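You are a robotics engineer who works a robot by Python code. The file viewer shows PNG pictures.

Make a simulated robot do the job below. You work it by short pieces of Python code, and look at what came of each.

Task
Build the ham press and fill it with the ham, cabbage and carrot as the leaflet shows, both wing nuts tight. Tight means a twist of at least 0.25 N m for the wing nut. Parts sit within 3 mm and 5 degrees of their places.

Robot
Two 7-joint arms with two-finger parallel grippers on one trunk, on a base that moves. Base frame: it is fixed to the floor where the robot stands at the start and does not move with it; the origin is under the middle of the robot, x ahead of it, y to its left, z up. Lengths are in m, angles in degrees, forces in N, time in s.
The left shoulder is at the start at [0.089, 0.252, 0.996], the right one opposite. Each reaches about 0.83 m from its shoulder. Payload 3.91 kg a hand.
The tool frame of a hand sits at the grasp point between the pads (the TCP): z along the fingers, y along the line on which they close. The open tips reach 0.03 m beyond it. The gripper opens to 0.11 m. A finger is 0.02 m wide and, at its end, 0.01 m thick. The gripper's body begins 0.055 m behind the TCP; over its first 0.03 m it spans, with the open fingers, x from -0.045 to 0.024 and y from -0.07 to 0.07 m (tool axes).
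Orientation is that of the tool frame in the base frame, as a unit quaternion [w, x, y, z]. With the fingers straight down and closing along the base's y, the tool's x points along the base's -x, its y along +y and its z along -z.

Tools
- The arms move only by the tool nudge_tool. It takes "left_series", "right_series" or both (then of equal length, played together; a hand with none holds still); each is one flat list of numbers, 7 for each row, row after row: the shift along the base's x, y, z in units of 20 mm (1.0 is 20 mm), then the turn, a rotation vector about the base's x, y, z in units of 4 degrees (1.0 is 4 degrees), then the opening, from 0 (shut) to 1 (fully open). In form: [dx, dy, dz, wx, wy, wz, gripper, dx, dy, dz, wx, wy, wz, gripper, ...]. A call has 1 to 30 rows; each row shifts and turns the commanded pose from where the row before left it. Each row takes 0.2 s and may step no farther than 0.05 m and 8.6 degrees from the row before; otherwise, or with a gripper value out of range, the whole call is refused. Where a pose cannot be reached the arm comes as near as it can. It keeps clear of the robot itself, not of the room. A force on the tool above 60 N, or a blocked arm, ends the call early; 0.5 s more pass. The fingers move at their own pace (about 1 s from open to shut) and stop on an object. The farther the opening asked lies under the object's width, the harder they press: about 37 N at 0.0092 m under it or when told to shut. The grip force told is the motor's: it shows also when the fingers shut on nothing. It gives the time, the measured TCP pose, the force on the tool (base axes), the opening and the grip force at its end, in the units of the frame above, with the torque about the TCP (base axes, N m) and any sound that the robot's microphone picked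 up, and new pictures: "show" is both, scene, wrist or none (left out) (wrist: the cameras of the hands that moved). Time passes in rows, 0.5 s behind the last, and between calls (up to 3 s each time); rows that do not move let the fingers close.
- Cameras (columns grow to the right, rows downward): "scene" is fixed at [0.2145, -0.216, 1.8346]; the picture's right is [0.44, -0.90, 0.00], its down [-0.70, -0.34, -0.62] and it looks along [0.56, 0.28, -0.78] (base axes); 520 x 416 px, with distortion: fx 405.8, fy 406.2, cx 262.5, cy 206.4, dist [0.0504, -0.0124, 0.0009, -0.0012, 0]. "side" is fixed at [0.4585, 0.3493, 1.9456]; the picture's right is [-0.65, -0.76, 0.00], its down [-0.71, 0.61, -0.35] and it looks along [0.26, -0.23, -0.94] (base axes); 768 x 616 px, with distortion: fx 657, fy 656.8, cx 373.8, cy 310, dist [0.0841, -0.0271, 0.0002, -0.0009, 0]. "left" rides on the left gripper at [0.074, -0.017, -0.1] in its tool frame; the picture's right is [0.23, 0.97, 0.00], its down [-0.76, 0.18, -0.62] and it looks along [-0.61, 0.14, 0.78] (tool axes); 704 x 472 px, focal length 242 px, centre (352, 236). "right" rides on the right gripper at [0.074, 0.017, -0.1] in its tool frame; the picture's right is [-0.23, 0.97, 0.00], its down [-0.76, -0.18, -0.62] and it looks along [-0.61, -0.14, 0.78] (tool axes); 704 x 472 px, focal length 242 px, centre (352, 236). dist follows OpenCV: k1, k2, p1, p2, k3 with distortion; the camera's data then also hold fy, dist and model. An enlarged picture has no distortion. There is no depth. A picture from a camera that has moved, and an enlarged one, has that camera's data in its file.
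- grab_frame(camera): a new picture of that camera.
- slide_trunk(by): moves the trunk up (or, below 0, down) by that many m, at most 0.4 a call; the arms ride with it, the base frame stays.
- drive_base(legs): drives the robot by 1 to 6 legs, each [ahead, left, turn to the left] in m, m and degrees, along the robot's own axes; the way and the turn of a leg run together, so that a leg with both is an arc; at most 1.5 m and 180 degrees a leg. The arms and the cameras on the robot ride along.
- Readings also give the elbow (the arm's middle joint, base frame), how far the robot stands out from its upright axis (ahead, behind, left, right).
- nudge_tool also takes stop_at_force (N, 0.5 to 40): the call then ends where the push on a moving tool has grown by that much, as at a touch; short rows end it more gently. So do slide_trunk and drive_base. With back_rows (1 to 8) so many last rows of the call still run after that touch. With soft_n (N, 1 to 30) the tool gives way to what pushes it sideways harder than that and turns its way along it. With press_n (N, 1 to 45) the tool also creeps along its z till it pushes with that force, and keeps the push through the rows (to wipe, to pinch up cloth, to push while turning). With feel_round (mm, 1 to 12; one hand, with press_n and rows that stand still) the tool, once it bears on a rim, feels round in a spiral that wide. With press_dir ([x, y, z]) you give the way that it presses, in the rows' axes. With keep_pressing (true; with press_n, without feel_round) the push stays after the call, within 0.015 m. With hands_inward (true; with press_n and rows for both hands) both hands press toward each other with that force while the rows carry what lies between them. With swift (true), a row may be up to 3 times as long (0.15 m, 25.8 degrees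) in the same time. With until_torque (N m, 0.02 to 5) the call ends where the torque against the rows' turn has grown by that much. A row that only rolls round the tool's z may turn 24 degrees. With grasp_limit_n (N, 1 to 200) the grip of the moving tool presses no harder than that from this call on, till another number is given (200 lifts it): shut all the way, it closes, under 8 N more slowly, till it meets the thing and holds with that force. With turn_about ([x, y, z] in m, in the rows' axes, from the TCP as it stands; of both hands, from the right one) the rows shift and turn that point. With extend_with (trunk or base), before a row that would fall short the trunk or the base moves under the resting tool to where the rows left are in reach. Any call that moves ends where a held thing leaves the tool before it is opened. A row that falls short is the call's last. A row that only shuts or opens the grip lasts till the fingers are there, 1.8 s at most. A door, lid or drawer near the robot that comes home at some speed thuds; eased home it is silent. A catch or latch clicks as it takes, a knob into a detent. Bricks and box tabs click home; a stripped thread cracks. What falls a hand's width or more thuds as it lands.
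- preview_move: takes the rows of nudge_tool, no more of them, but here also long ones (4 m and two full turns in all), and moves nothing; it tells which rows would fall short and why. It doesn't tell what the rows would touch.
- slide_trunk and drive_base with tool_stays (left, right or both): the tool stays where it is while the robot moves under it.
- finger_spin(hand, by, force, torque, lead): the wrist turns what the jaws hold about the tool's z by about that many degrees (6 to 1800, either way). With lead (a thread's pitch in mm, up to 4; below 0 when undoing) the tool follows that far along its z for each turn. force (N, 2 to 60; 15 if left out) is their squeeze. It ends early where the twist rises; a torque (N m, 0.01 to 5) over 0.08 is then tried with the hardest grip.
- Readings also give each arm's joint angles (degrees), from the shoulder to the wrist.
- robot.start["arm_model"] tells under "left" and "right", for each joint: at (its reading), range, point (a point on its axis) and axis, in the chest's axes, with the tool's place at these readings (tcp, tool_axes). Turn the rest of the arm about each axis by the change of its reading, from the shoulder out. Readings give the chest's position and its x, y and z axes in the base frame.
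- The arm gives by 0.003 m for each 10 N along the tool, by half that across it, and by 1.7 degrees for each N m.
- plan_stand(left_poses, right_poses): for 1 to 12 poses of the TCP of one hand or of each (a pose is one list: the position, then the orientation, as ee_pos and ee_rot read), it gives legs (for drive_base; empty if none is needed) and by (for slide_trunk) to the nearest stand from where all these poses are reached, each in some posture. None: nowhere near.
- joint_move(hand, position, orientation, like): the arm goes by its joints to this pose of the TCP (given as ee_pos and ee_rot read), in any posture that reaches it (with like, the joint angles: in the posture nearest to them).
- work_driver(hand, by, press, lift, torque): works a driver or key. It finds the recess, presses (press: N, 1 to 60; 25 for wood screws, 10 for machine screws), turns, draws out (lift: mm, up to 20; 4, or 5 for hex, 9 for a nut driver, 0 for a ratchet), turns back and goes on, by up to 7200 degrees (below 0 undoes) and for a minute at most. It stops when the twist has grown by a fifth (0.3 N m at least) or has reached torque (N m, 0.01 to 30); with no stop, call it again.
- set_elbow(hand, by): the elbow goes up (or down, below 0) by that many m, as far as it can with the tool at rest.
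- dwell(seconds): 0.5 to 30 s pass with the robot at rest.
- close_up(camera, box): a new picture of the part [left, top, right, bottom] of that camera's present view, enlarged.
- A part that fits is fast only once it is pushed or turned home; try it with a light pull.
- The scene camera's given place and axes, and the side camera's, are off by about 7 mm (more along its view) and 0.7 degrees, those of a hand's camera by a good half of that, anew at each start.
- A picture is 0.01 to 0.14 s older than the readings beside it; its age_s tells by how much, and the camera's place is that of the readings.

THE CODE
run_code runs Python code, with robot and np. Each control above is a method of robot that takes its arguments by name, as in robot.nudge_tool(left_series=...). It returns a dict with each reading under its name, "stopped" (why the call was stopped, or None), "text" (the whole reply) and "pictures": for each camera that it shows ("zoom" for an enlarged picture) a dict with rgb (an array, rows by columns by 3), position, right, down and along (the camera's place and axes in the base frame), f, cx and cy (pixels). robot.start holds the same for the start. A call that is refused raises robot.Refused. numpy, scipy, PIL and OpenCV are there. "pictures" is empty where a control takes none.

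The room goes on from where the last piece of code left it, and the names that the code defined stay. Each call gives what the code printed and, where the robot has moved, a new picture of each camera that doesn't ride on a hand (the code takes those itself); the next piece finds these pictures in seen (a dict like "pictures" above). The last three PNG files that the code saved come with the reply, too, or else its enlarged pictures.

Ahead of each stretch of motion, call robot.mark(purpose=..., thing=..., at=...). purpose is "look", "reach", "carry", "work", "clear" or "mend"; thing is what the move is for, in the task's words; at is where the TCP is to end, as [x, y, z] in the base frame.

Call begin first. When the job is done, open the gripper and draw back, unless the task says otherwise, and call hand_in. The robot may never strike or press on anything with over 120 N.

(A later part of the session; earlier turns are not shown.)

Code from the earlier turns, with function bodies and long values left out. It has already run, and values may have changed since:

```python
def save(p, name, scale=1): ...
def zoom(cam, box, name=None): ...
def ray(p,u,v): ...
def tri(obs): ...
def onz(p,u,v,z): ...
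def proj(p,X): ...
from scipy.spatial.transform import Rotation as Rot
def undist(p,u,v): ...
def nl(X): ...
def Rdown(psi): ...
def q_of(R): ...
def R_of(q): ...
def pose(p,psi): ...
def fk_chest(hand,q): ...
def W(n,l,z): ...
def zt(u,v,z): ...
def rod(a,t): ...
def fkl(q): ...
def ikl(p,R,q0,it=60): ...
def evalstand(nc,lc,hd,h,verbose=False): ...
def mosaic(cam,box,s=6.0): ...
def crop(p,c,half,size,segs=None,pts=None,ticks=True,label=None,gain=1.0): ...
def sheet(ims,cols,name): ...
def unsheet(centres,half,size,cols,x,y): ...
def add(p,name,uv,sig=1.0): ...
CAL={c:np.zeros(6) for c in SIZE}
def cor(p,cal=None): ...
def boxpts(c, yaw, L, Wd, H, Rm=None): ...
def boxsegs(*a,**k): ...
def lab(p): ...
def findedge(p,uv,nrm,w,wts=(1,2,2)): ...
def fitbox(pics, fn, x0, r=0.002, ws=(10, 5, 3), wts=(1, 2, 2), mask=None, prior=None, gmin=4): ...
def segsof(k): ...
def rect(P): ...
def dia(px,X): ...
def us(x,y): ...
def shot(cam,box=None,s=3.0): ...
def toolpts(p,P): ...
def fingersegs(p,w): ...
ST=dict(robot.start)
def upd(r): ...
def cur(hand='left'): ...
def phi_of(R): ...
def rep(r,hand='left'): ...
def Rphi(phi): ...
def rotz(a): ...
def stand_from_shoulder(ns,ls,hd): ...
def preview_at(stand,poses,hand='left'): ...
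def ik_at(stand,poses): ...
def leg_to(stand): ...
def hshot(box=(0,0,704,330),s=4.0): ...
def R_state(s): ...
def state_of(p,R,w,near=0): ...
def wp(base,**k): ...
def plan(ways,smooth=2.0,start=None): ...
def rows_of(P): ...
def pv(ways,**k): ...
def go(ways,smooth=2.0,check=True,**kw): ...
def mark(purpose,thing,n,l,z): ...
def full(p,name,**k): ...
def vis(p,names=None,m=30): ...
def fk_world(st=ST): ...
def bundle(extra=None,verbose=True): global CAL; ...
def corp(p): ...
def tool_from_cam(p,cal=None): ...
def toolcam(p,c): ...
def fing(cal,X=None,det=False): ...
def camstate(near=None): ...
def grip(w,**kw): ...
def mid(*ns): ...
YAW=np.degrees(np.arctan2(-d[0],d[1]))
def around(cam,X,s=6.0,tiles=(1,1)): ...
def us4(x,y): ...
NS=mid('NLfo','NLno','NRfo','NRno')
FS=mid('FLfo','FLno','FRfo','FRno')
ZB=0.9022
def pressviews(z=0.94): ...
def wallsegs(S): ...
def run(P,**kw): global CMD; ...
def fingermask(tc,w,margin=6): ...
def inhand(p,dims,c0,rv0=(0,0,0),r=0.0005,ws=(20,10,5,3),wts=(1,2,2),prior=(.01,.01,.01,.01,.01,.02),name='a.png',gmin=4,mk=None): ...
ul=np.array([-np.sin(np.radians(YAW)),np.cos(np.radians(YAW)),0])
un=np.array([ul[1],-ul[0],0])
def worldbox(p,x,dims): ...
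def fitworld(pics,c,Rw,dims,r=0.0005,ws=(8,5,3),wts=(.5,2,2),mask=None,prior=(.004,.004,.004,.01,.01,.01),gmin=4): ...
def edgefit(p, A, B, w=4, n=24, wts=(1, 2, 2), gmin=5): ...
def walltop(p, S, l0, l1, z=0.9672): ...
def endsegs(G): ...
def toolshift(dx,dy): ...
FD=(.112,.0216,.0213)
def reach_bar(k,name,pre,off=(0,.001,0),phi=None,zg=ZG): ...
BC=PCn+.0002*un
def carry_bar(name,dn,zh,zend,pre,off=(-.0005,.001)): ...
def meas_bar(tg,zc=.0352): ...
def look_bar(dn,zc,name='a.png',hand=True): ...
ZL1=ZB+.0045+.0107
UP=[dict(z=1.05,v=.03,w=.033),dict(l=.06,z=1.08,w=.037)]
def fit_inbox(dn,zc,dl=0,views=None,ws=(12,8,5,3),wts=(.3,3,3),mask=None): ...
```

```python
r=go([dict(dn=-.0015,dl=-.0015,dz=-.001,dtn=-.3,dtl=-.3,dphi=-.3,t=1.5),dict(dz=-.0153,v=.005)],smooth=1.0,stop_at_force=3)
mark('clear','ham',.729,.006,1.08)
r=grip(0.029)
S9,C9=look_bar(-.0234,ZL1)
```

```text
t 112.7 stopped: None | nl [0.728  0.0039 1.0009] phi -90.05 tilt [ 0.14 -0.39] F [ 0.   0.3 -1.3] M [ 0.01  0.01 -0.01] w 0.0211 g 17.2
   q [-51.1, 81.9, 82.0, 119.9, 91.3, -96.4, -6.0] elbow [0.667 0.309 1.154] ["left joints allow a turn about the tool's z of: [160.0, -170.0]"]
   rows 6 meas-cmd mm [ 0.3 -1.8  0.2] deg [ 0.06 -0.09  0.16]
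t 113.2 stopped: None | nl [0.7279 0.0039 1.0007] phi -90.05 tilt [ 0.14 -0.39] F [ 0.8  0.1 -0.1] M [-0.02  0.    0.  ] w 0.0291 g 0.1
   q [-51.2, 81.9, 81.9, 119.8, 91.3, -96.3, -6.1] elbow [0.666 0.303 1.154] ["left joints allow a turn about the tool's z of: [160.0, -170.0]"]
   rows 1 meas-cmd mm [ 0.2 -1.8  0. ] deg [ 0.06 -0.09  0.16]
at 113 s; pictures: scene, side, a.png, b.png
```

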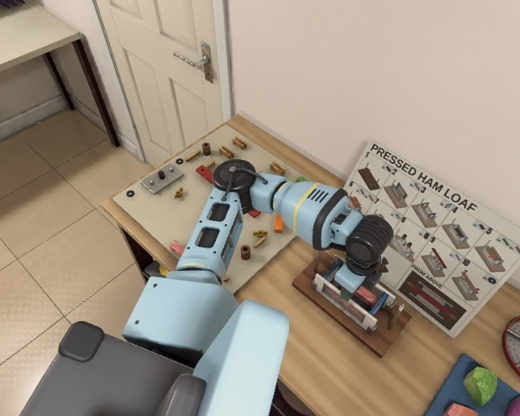

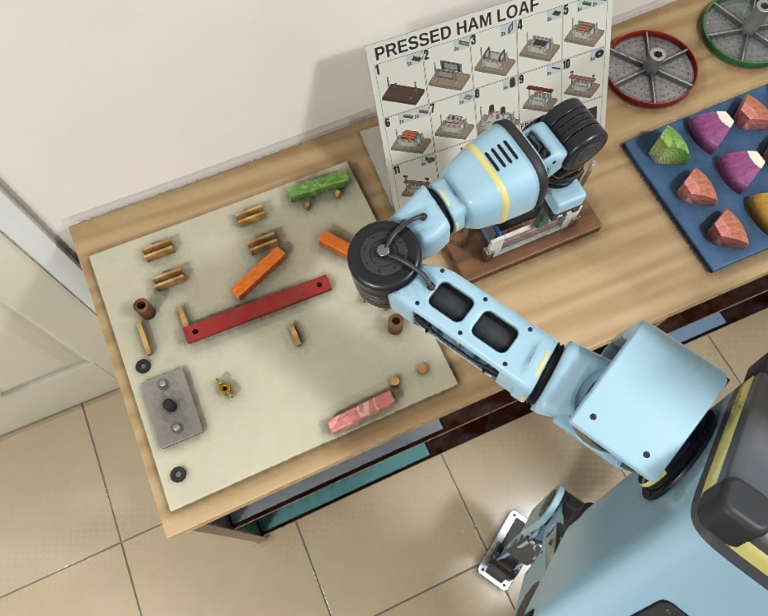

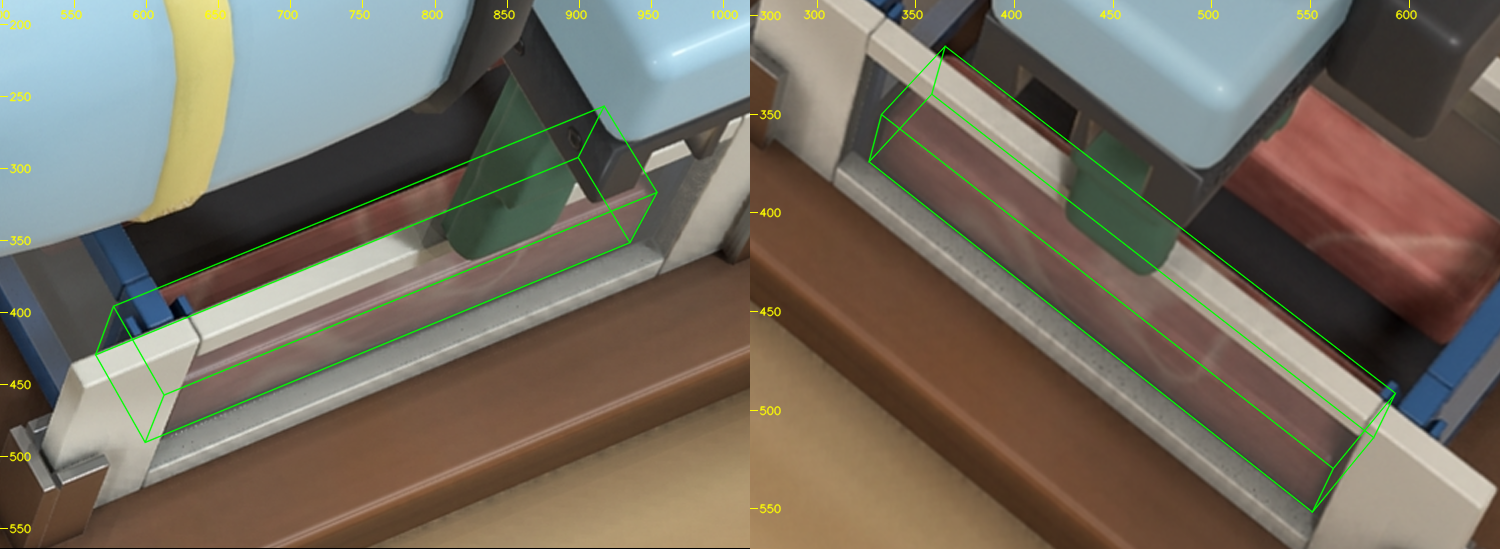

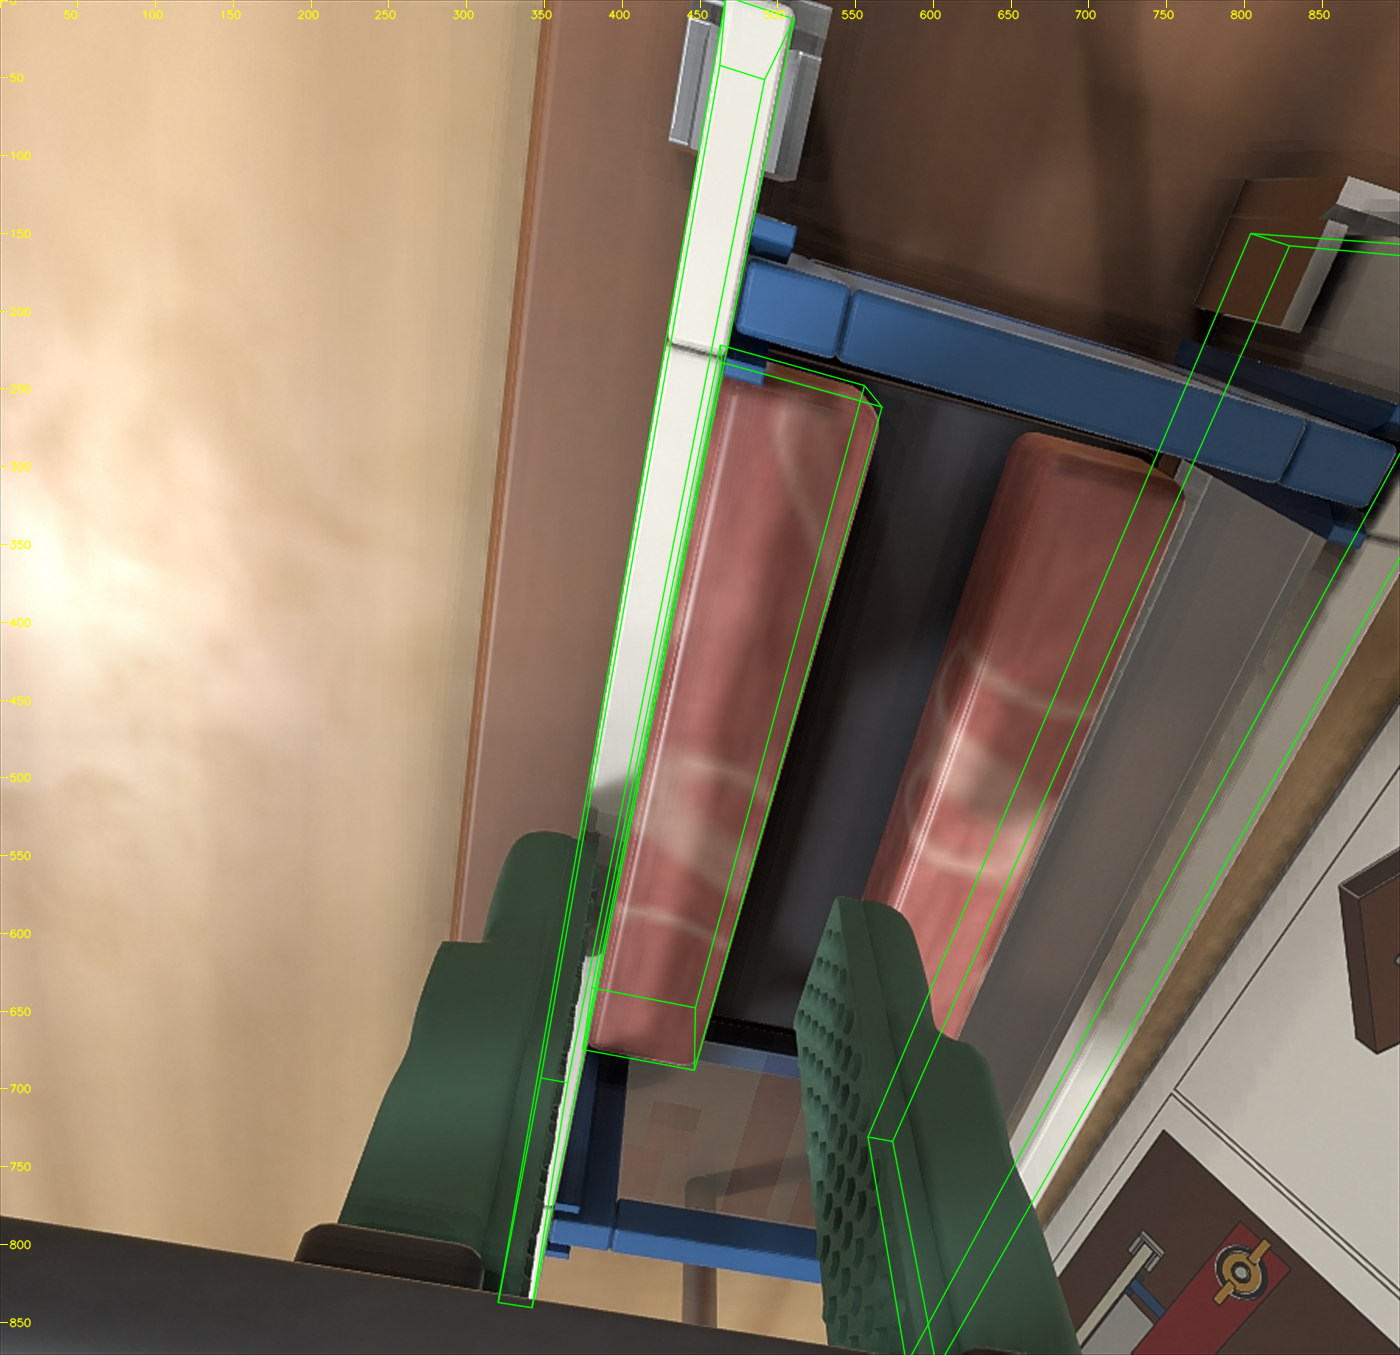

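```python
H15,x=reach_bar('cab','cabbage',UP+[dict(n=.775,l=.22,z=1.075),dict(n=.87,l=.31,z=1.05,phi=-92),dict(n=.955,l=.305,z=1.015,phi=-93.7)],off=(0,.001,0))
V=pressviews(ZL1)
c_h2=fit_inbox(-.0234,ZL1,views=V,ws=(6,4,3))
```

```text
t 117.3 stopped: None | nl [0.9654 0.3024 0.9352] phi -93.74 tilt [-0.14 -0.18] F [-0.1 -0.9  0.9] M [ 0.01 -0.04 -0.01] w 0.0373 g 0.1
   q [-44.8, 79.6, 66.3, 45.7, 88.7, -85.9, -85.6] elbow [0.657 0.319 1.148] ["left joints allow a turn about the tool's z of: [80.0, -250.0]"]
   rows 18 meas-cmd mm [-0.9 -0.8 -0.3] deg [-0.02 -0.18  0.14]
[  0.9665   0.3039   0.9355 -93.6775  -0.0586   0.1955   0.037 ]
in tool: centre mm [-0.2 -0.2 34.4] rot deg [-0.05 -0.01 -0.01] res 0.16 62
world: centre [0.7291 0.0058 0.9177] shift mm [-0.1 -0.4  0.3] phi,tn,tl [-90.16  -0.02  -0.03] res 0.16 42
   from box centre mm: n -23.5 l -0.4, z 0.9177
at 117 s; pictures: scene, side, a.png, b.png
```

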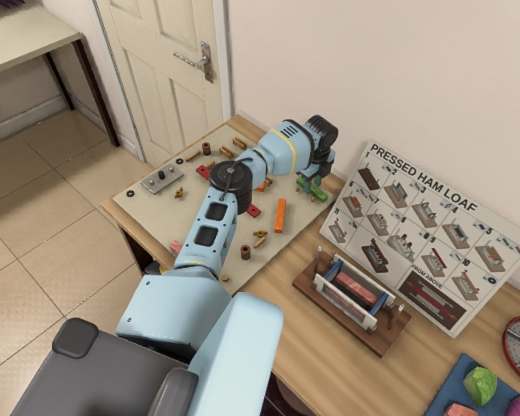

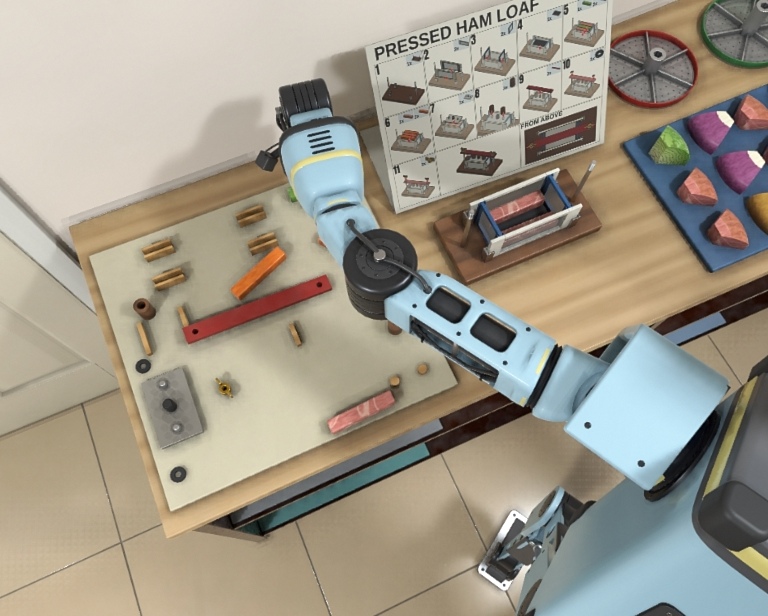

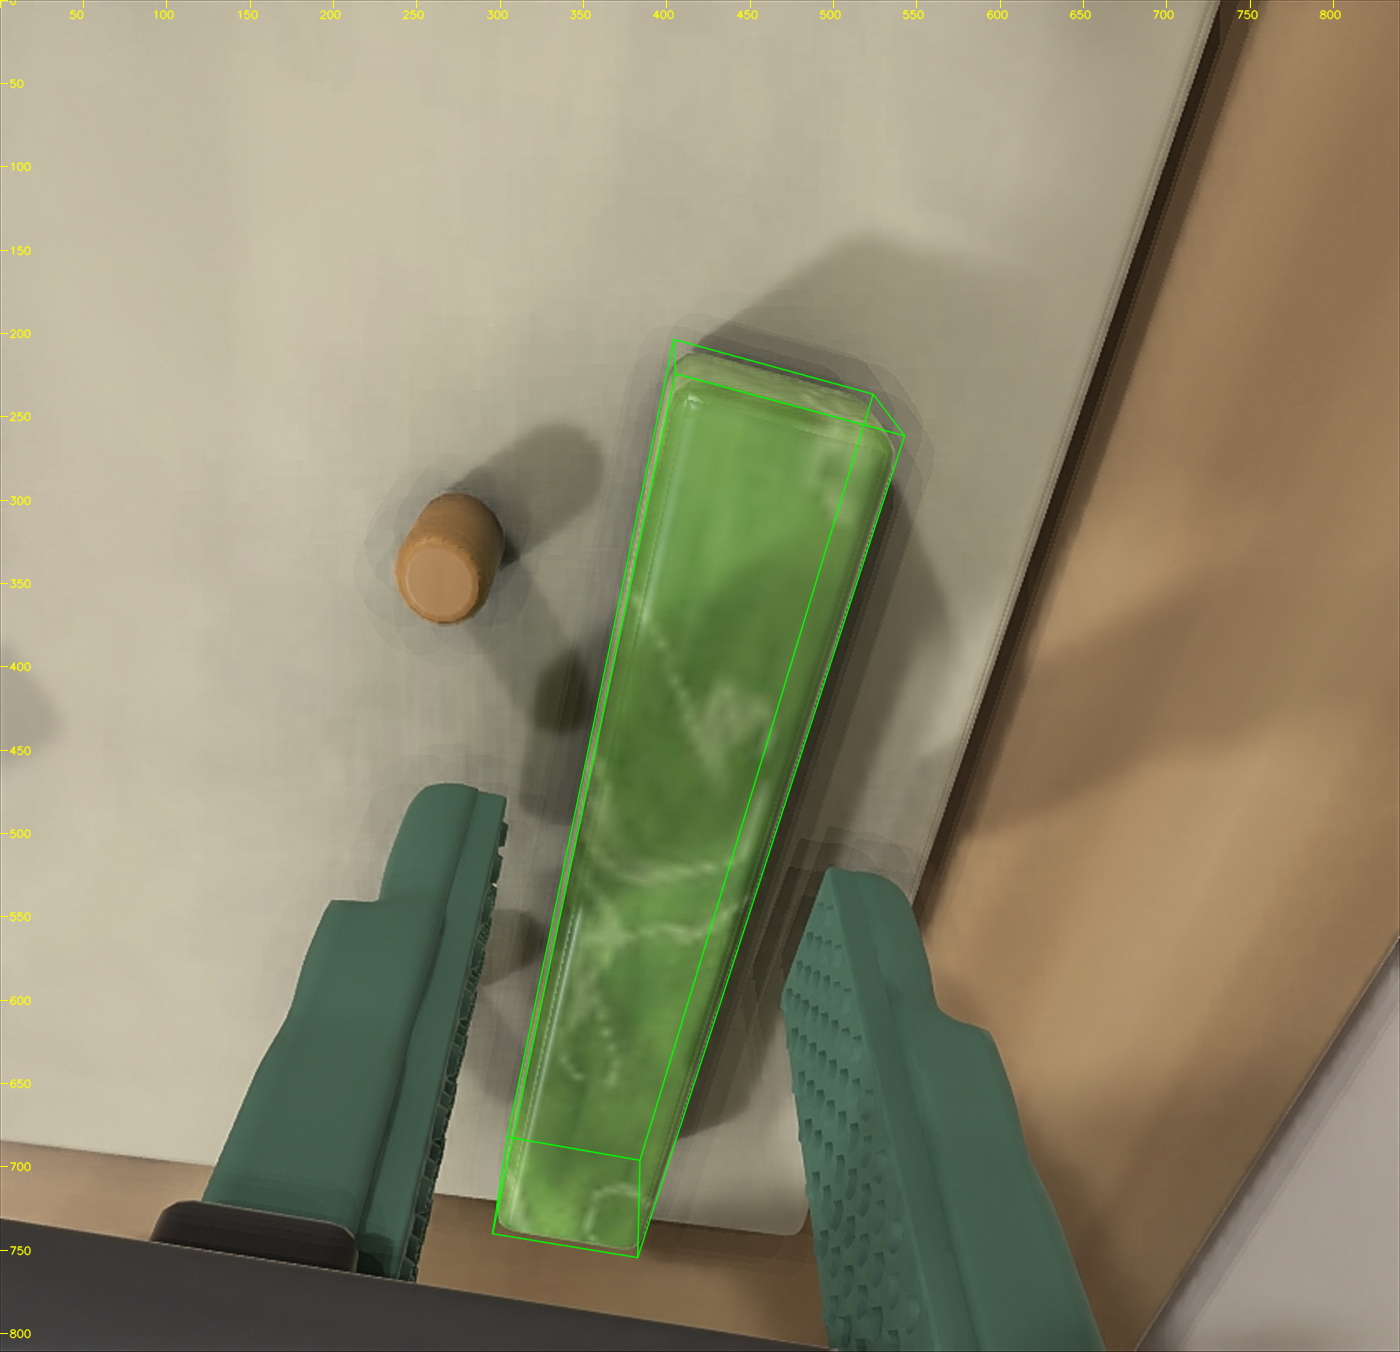

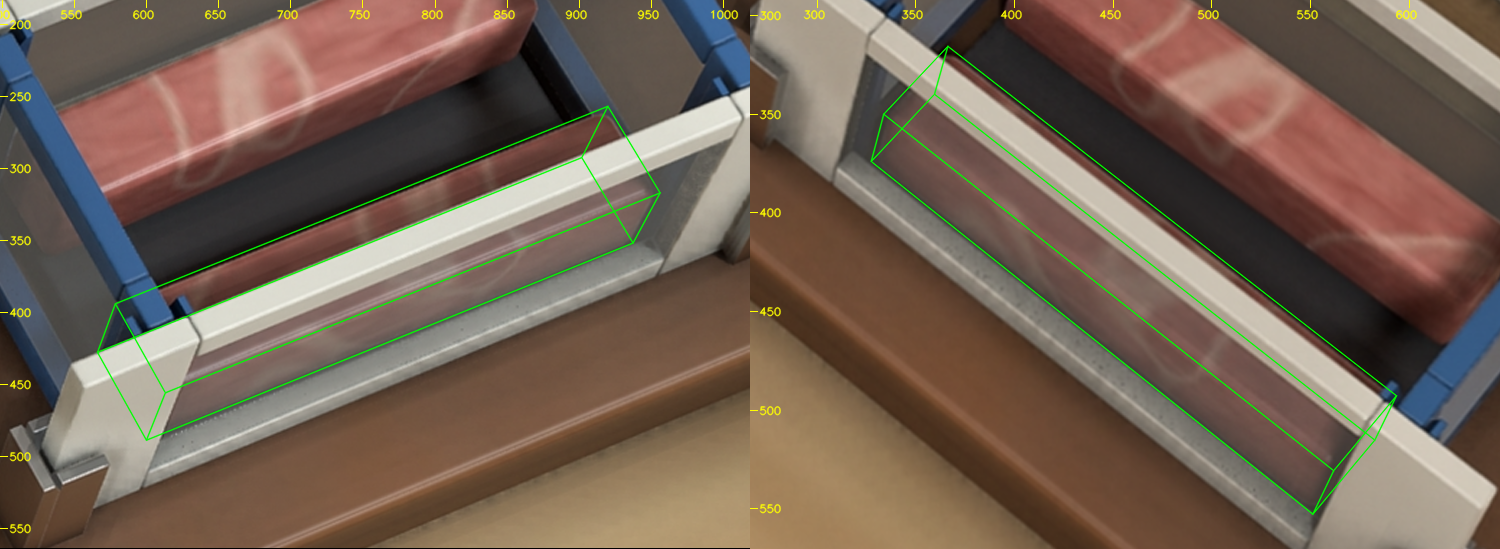

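```python
r=run(plan([dict(**toolshift(-.0005,.0002),w=.03,t=1),dict(w=0,t=4)],smooth=1.0))
assert 0.017<ST['left_gripper_width']<0.024
c3_,R3=carry_bar('cabbage',-.00075,.981,.96,[dict(dz=.04,v=.025),dict(n=.90,l=.315,z=1.03,phi=-92),dict(n=.80,l=.28,z=1.07)],off=(-.0003,0))
H=hshot(box=(220,0,500,290),s=4); full(H,'b.png')
```

```text
t 118.8 stopped: None | nl [0.965  0.3022 0.9351] phi -93.58 tilt [-0.23 -0.11] F [ 0.3 -0.6  1. ] M [-0.02 -0.01  0.  ] w 0.0213 g 17.4
   q [-44.8, 79.8, 66.0, 45.4, 88.9, -85.8, -85.6] elbow [0.659 0.318 1.147] ["left joints allow a turn about the tool's z of: [80.0, -250.0]"]
   rows 6 meas-cmd mm [-1.6 -0.6 -0.4] deg [ 0.14 -0.11  0.23]
t 123.4 stopped: None | nl [0.7522 0.0067 0.9799] phi -89.63 tilt [-0.02  0.16] F [ 0.   0.  -0.4] M [-0.01 -0.01 -0.01] w 0.0213 g 17.3
   q [-50.7, 82.7, 75.4, 114.8, 88.7, -92.2, -9.8] elbow [0.668 0.305 1.161] ["left joints allow a turn about the tool's z of: [160.0, -180.0]"]
   rows 21 meas-cmd mm [ 0.7  0.5 -1.1] deg [0.17 0.16 0.02]
[  0.7513   0.0079   0.98   -89.5615   0.3186  -0.0116   0.    ]
world: centre [0.753  0.0074 0.9425] shift mm [ 1.6 -0.7 -2.3] phi,tn,tl [-89.51   0.3   -0.01] res 0.26 45
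target [0.7519 0.0063] need mm [-1.1 -1.1]
at 123 s; pictures: scene, side, a.png, b.png
```

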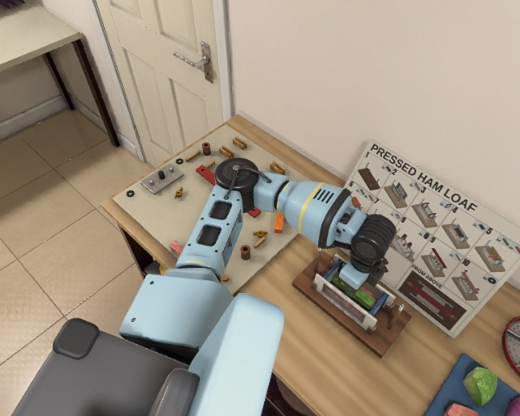

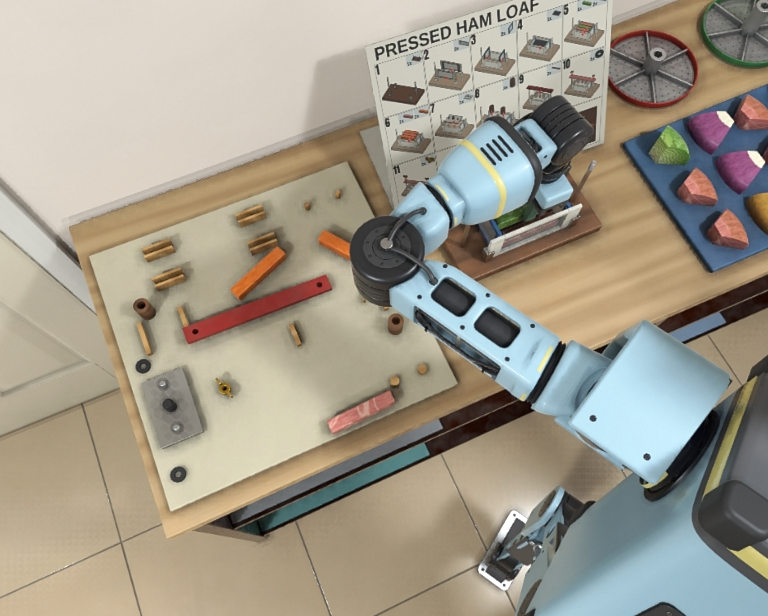

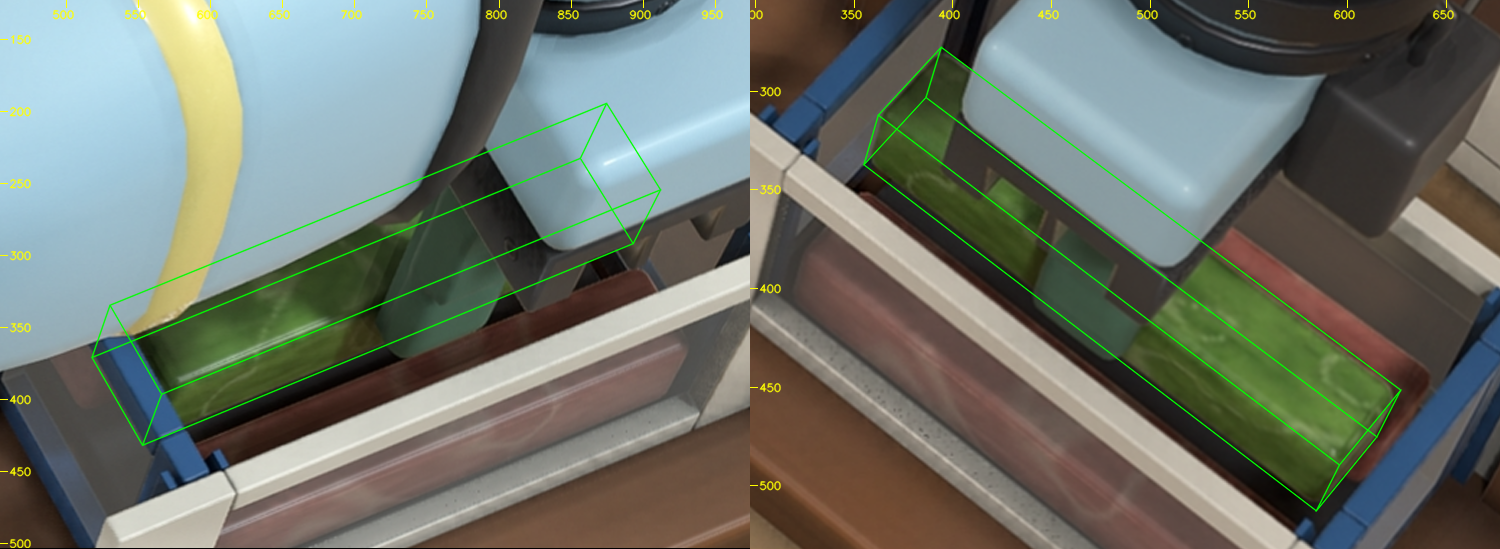

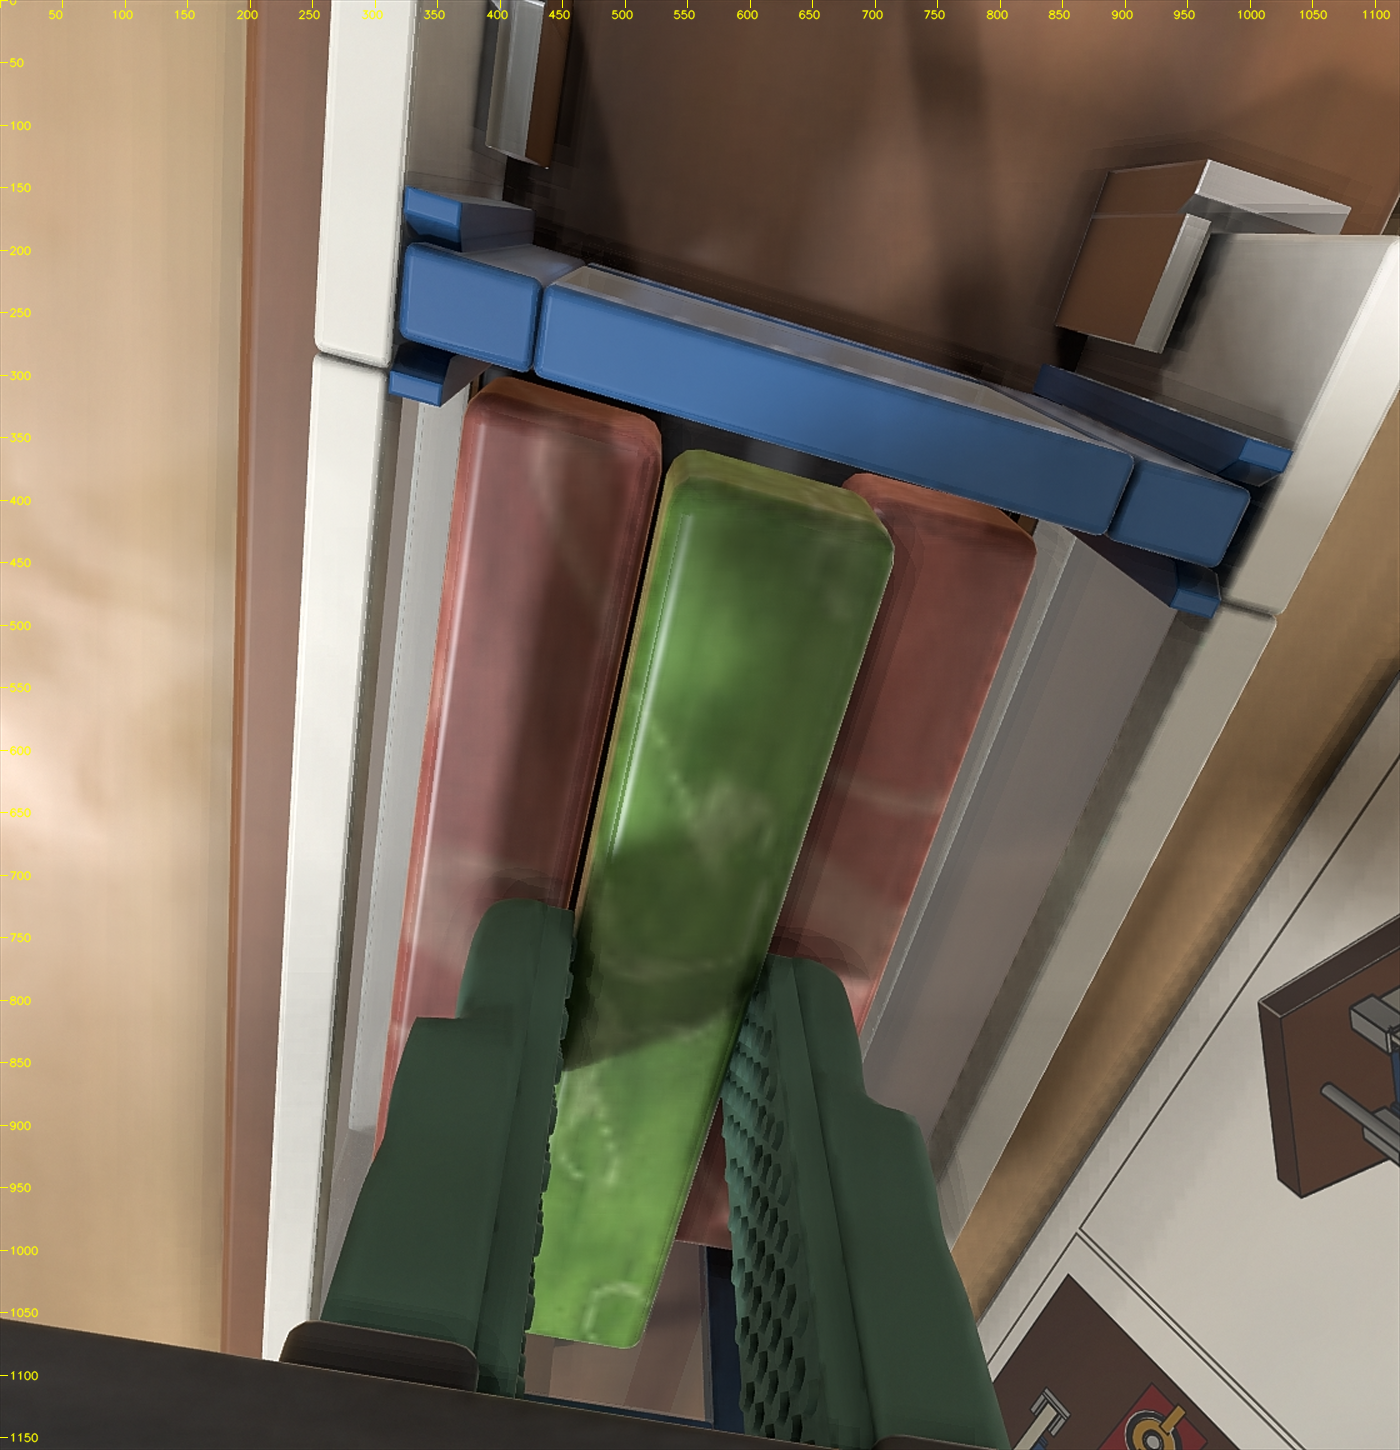

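```python
xa=inhand(H,FD,[-.0005,-.0004,.0344],r=.002,prior=(.004,.004,.001,.005,.005,.02),wts=(.3,2,2),ws=(8,4,3),name=None,gmin=8)
xb=inhand(H,FD,[-.002,-.023,.0618],r=.002,prior=(.004,.004,.001,.005,.005,.02),wts=(.5,2,2),ws=(8,4,3),name=None,gmin=8)
xc=inhand(H,FD,[-.002,.0225,.0618],rv0=(0,0,-1),r=.002,prior=(.004,.004,.001,.005,.005,.02),wts=(.5,2,2),ws=(8,4,3),name=None,gmin=8,mk=lambda X: X[1]>.022 or X[0]>.05)
tc=toolcam(H,CAL['left']); full(tc,'a.png',segs=sum([boxsegs(x[:3],0,*FD,Rm=Rot.from_rotvec(x[3:]).as_matrix()) for x in (xa,xb,xc)],[]))
```

```text
in tool: centre mm [ 0.1 -0.2 34.2] rot deg [ 0.04  0.02 -0.18] res 0.16 48
in tool: centre mm [ -1.  -22.5  59. ] rot deg [ 0.   -0.    0.39] res 0.08 38
in tool: centre mm [-0.8 22.7 61.8] rot deg [ 0.01  0.01 -1.04] res 0.27 30
at 123 s; pictures: a.png
```

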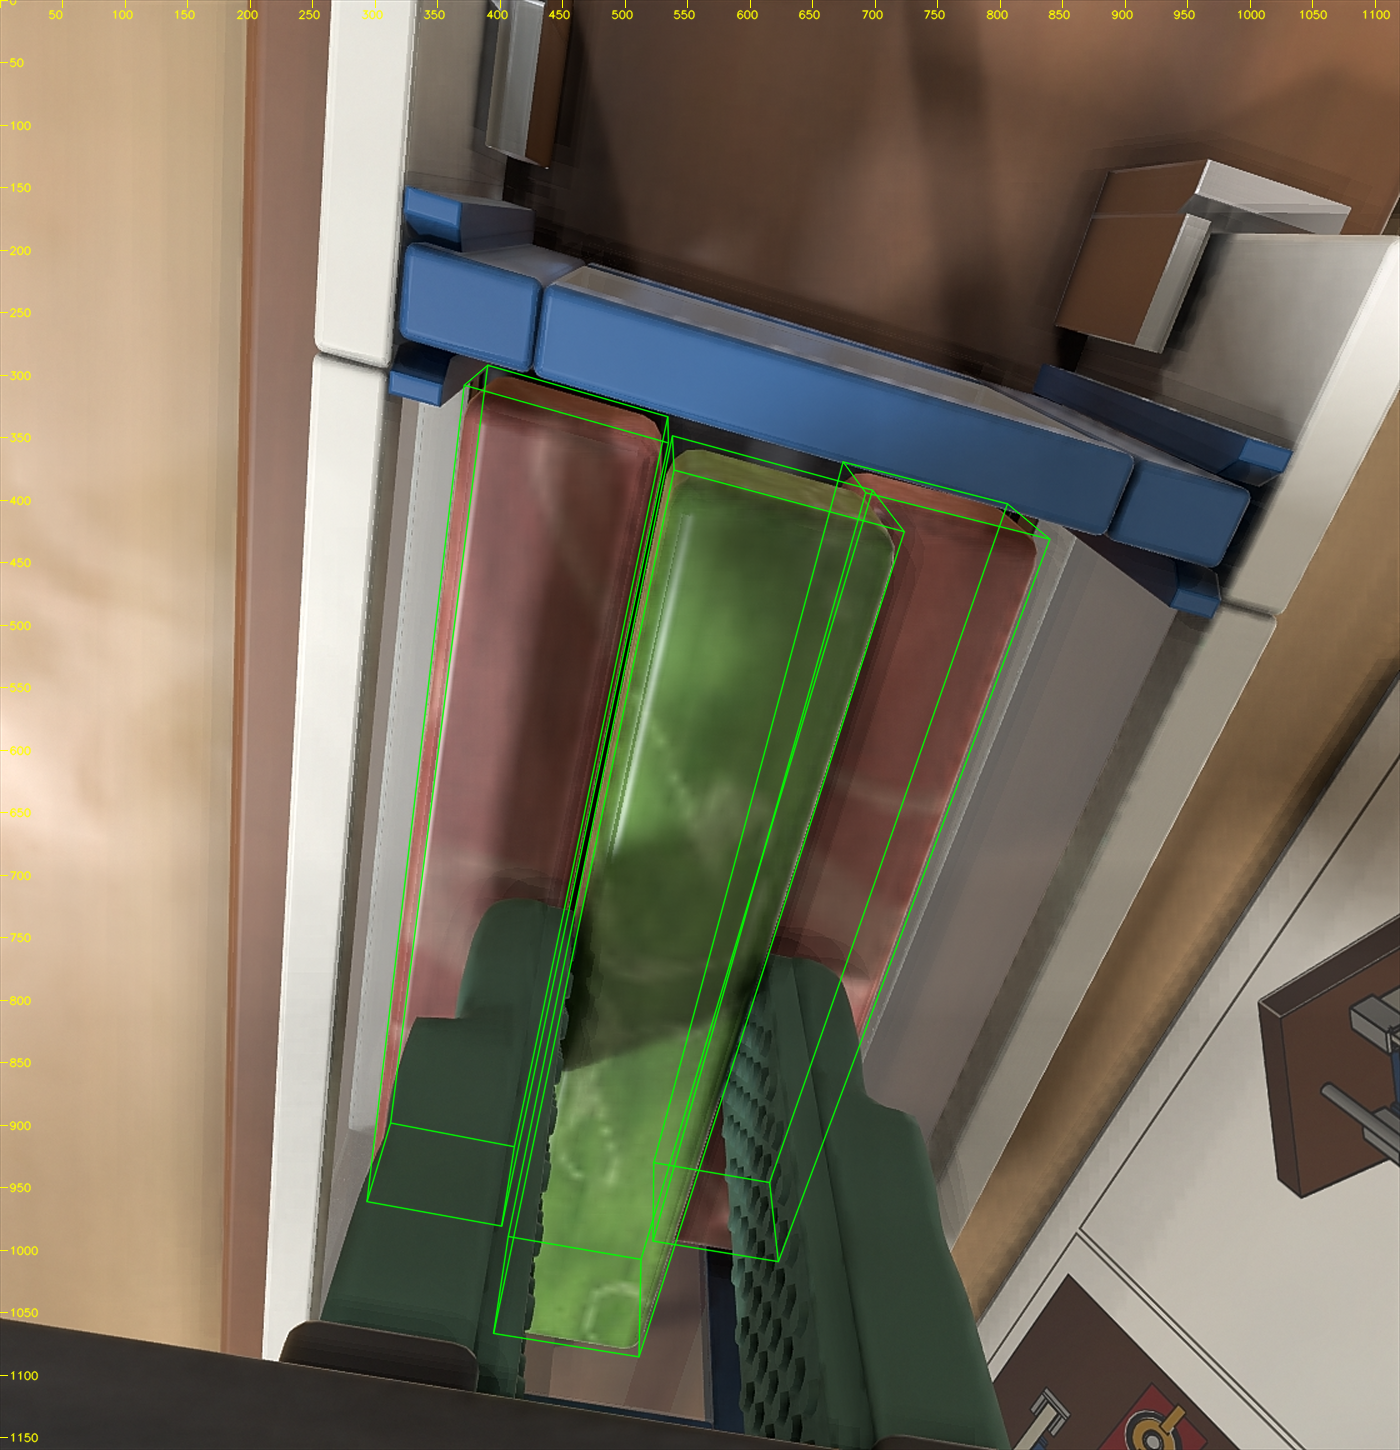

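```python
r=go([dict(dn=.0003,dl=-.0027,dz=-.001,dtn=2.7,t=1.5),dict(dz=-.009,v=.003),dict(dz=-.009,dl=.0018,dtn=-3,v=.003)],smooth=1.0,stop_at_force=5)
H=hshot(box=(220,0,500,290),s=3); full(H,'b.png')
```

```text
t 125.7 stopped: None | nl [0.7512 0.0047 0.962 ] phi -89.47 tilt [-0.14 -0.19] F [ 0.4 -0.8 -0.2] M [0.03 0.02 0.02] w 0.0213 g 17.9
   q [-51.5, 82.9, 73.0, 114.4, 87.7, -88.8, -9.9] elbow [0.665 0.306 1.158] ["left joints allow a turn about the tool's z of: [160.0, -180.0]"]
   rows 9 meas-cmd mm [-0.7 -0.6  0. ] deg [0.33 0.11 0.14]
at 126 s; pictures: scene, side, b.png
```

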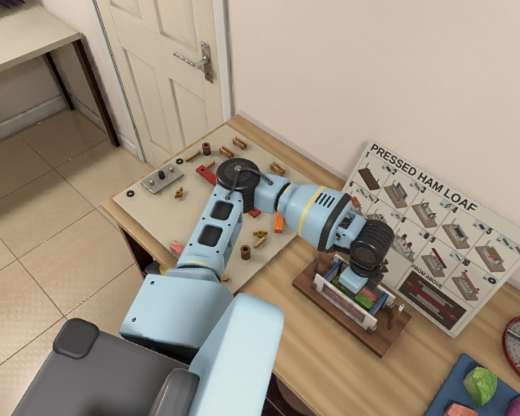

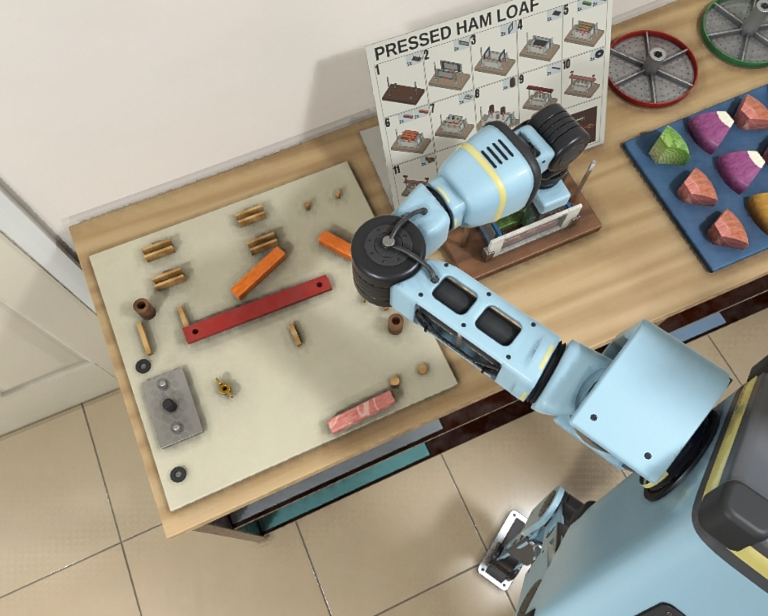

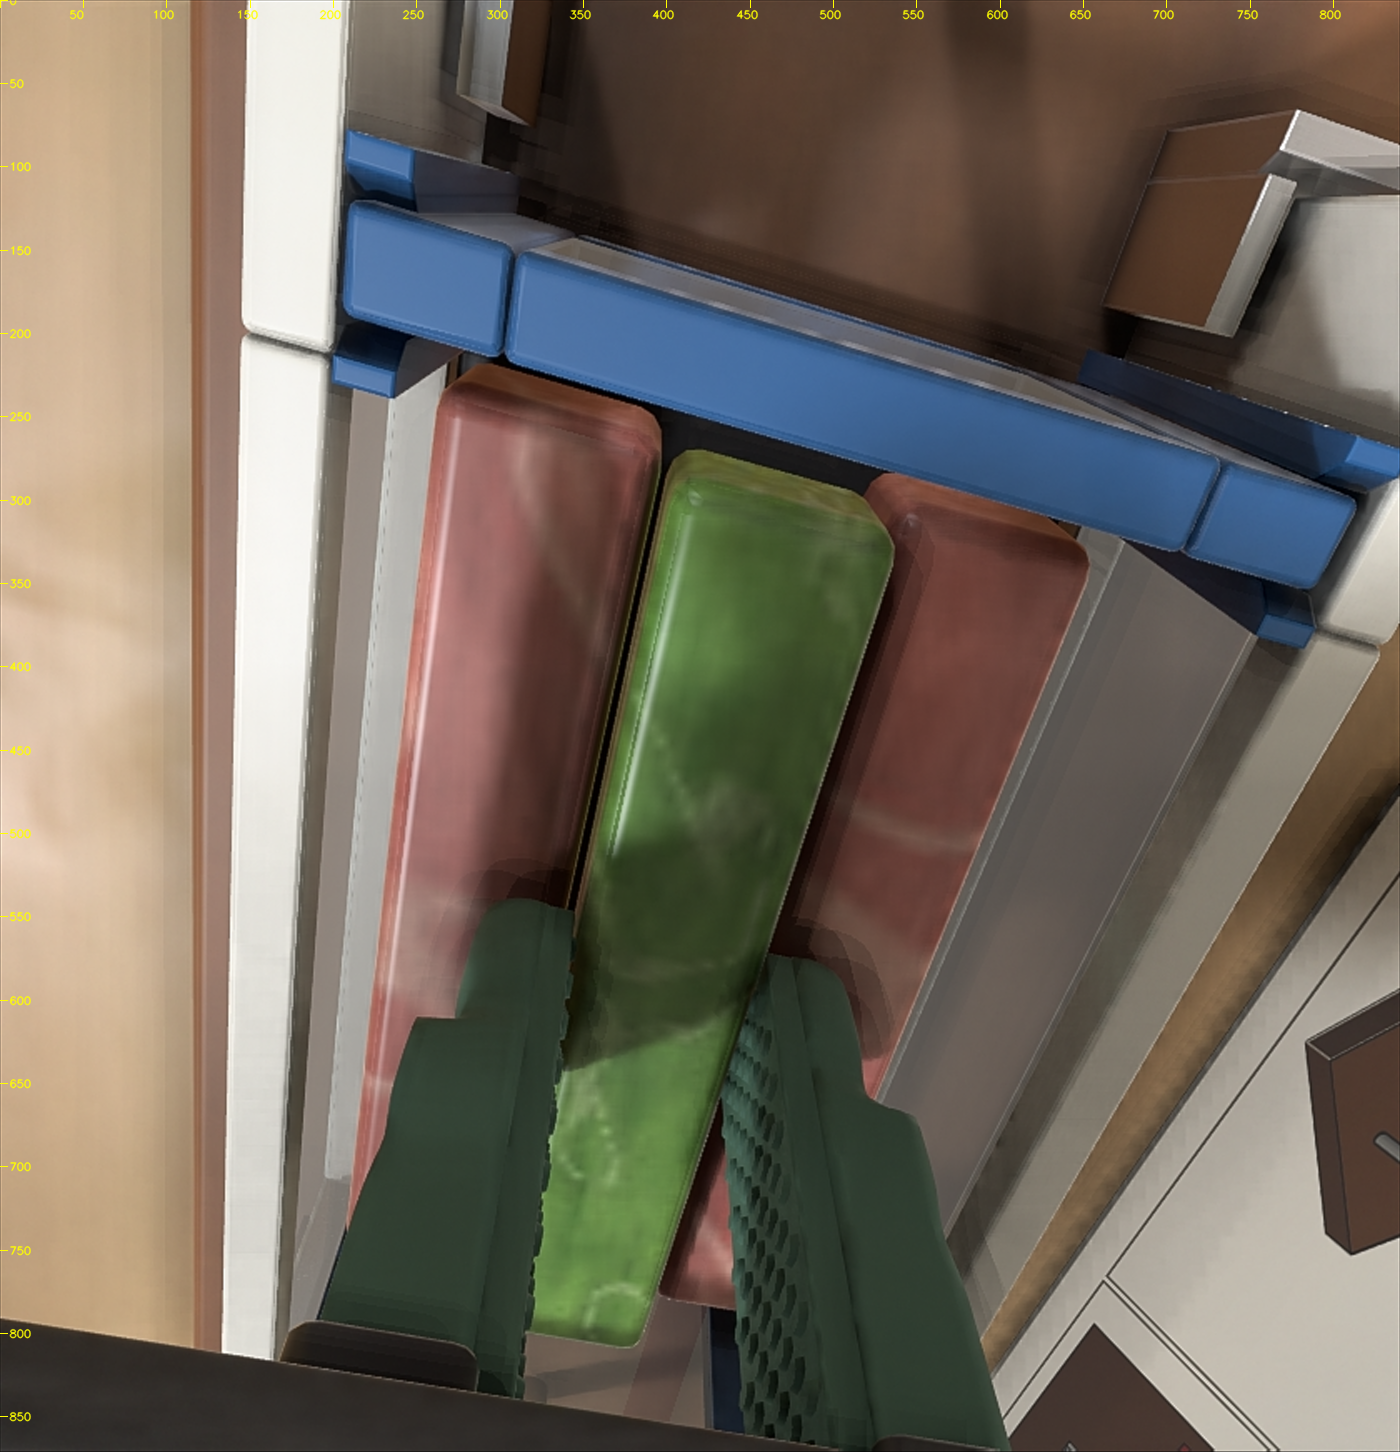

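```python
mark('clear','cabbage',.752,.006,1.08)
r=grip(0.027)
H=hshot(box=(220,0,500,290),s=3)
xa=inhand(H,FD,[0,-.0004,.043],r=.002,prior=(.004,.004,.004,.005,.01,.02),wts=(.3,2,2),ws=(10,6,4,3),name='a.png',gmin=8)
```

```text
t 126.3 stopped: None | nl [0.7513 0.0048 0.9621] phi -89.38 tilt [-0.04 -0.25] F [-0.7  0.1 -0.8] M [-0.03  0.01  0.  ] w 0.0271 g 0.1
   q [-51.5, 82.9, 73.0, 114.4, 87.7, -88.8, -9.9] elbow [0.665 0.306 1.158] ["left joints allow a turn about the tool's z of: [160.0, -180.0]"]
   rows 1 meas-cmd mm [-0.6 -0.6  0.1] deg [0.42 0.05 0.04]
in tool: centre mm [ 0.2 -0.4 44.8] rot deg [-0.03 -0.04 -0.09] res 0.14 43
at 126 s; pictures: scene, side, a.png
```

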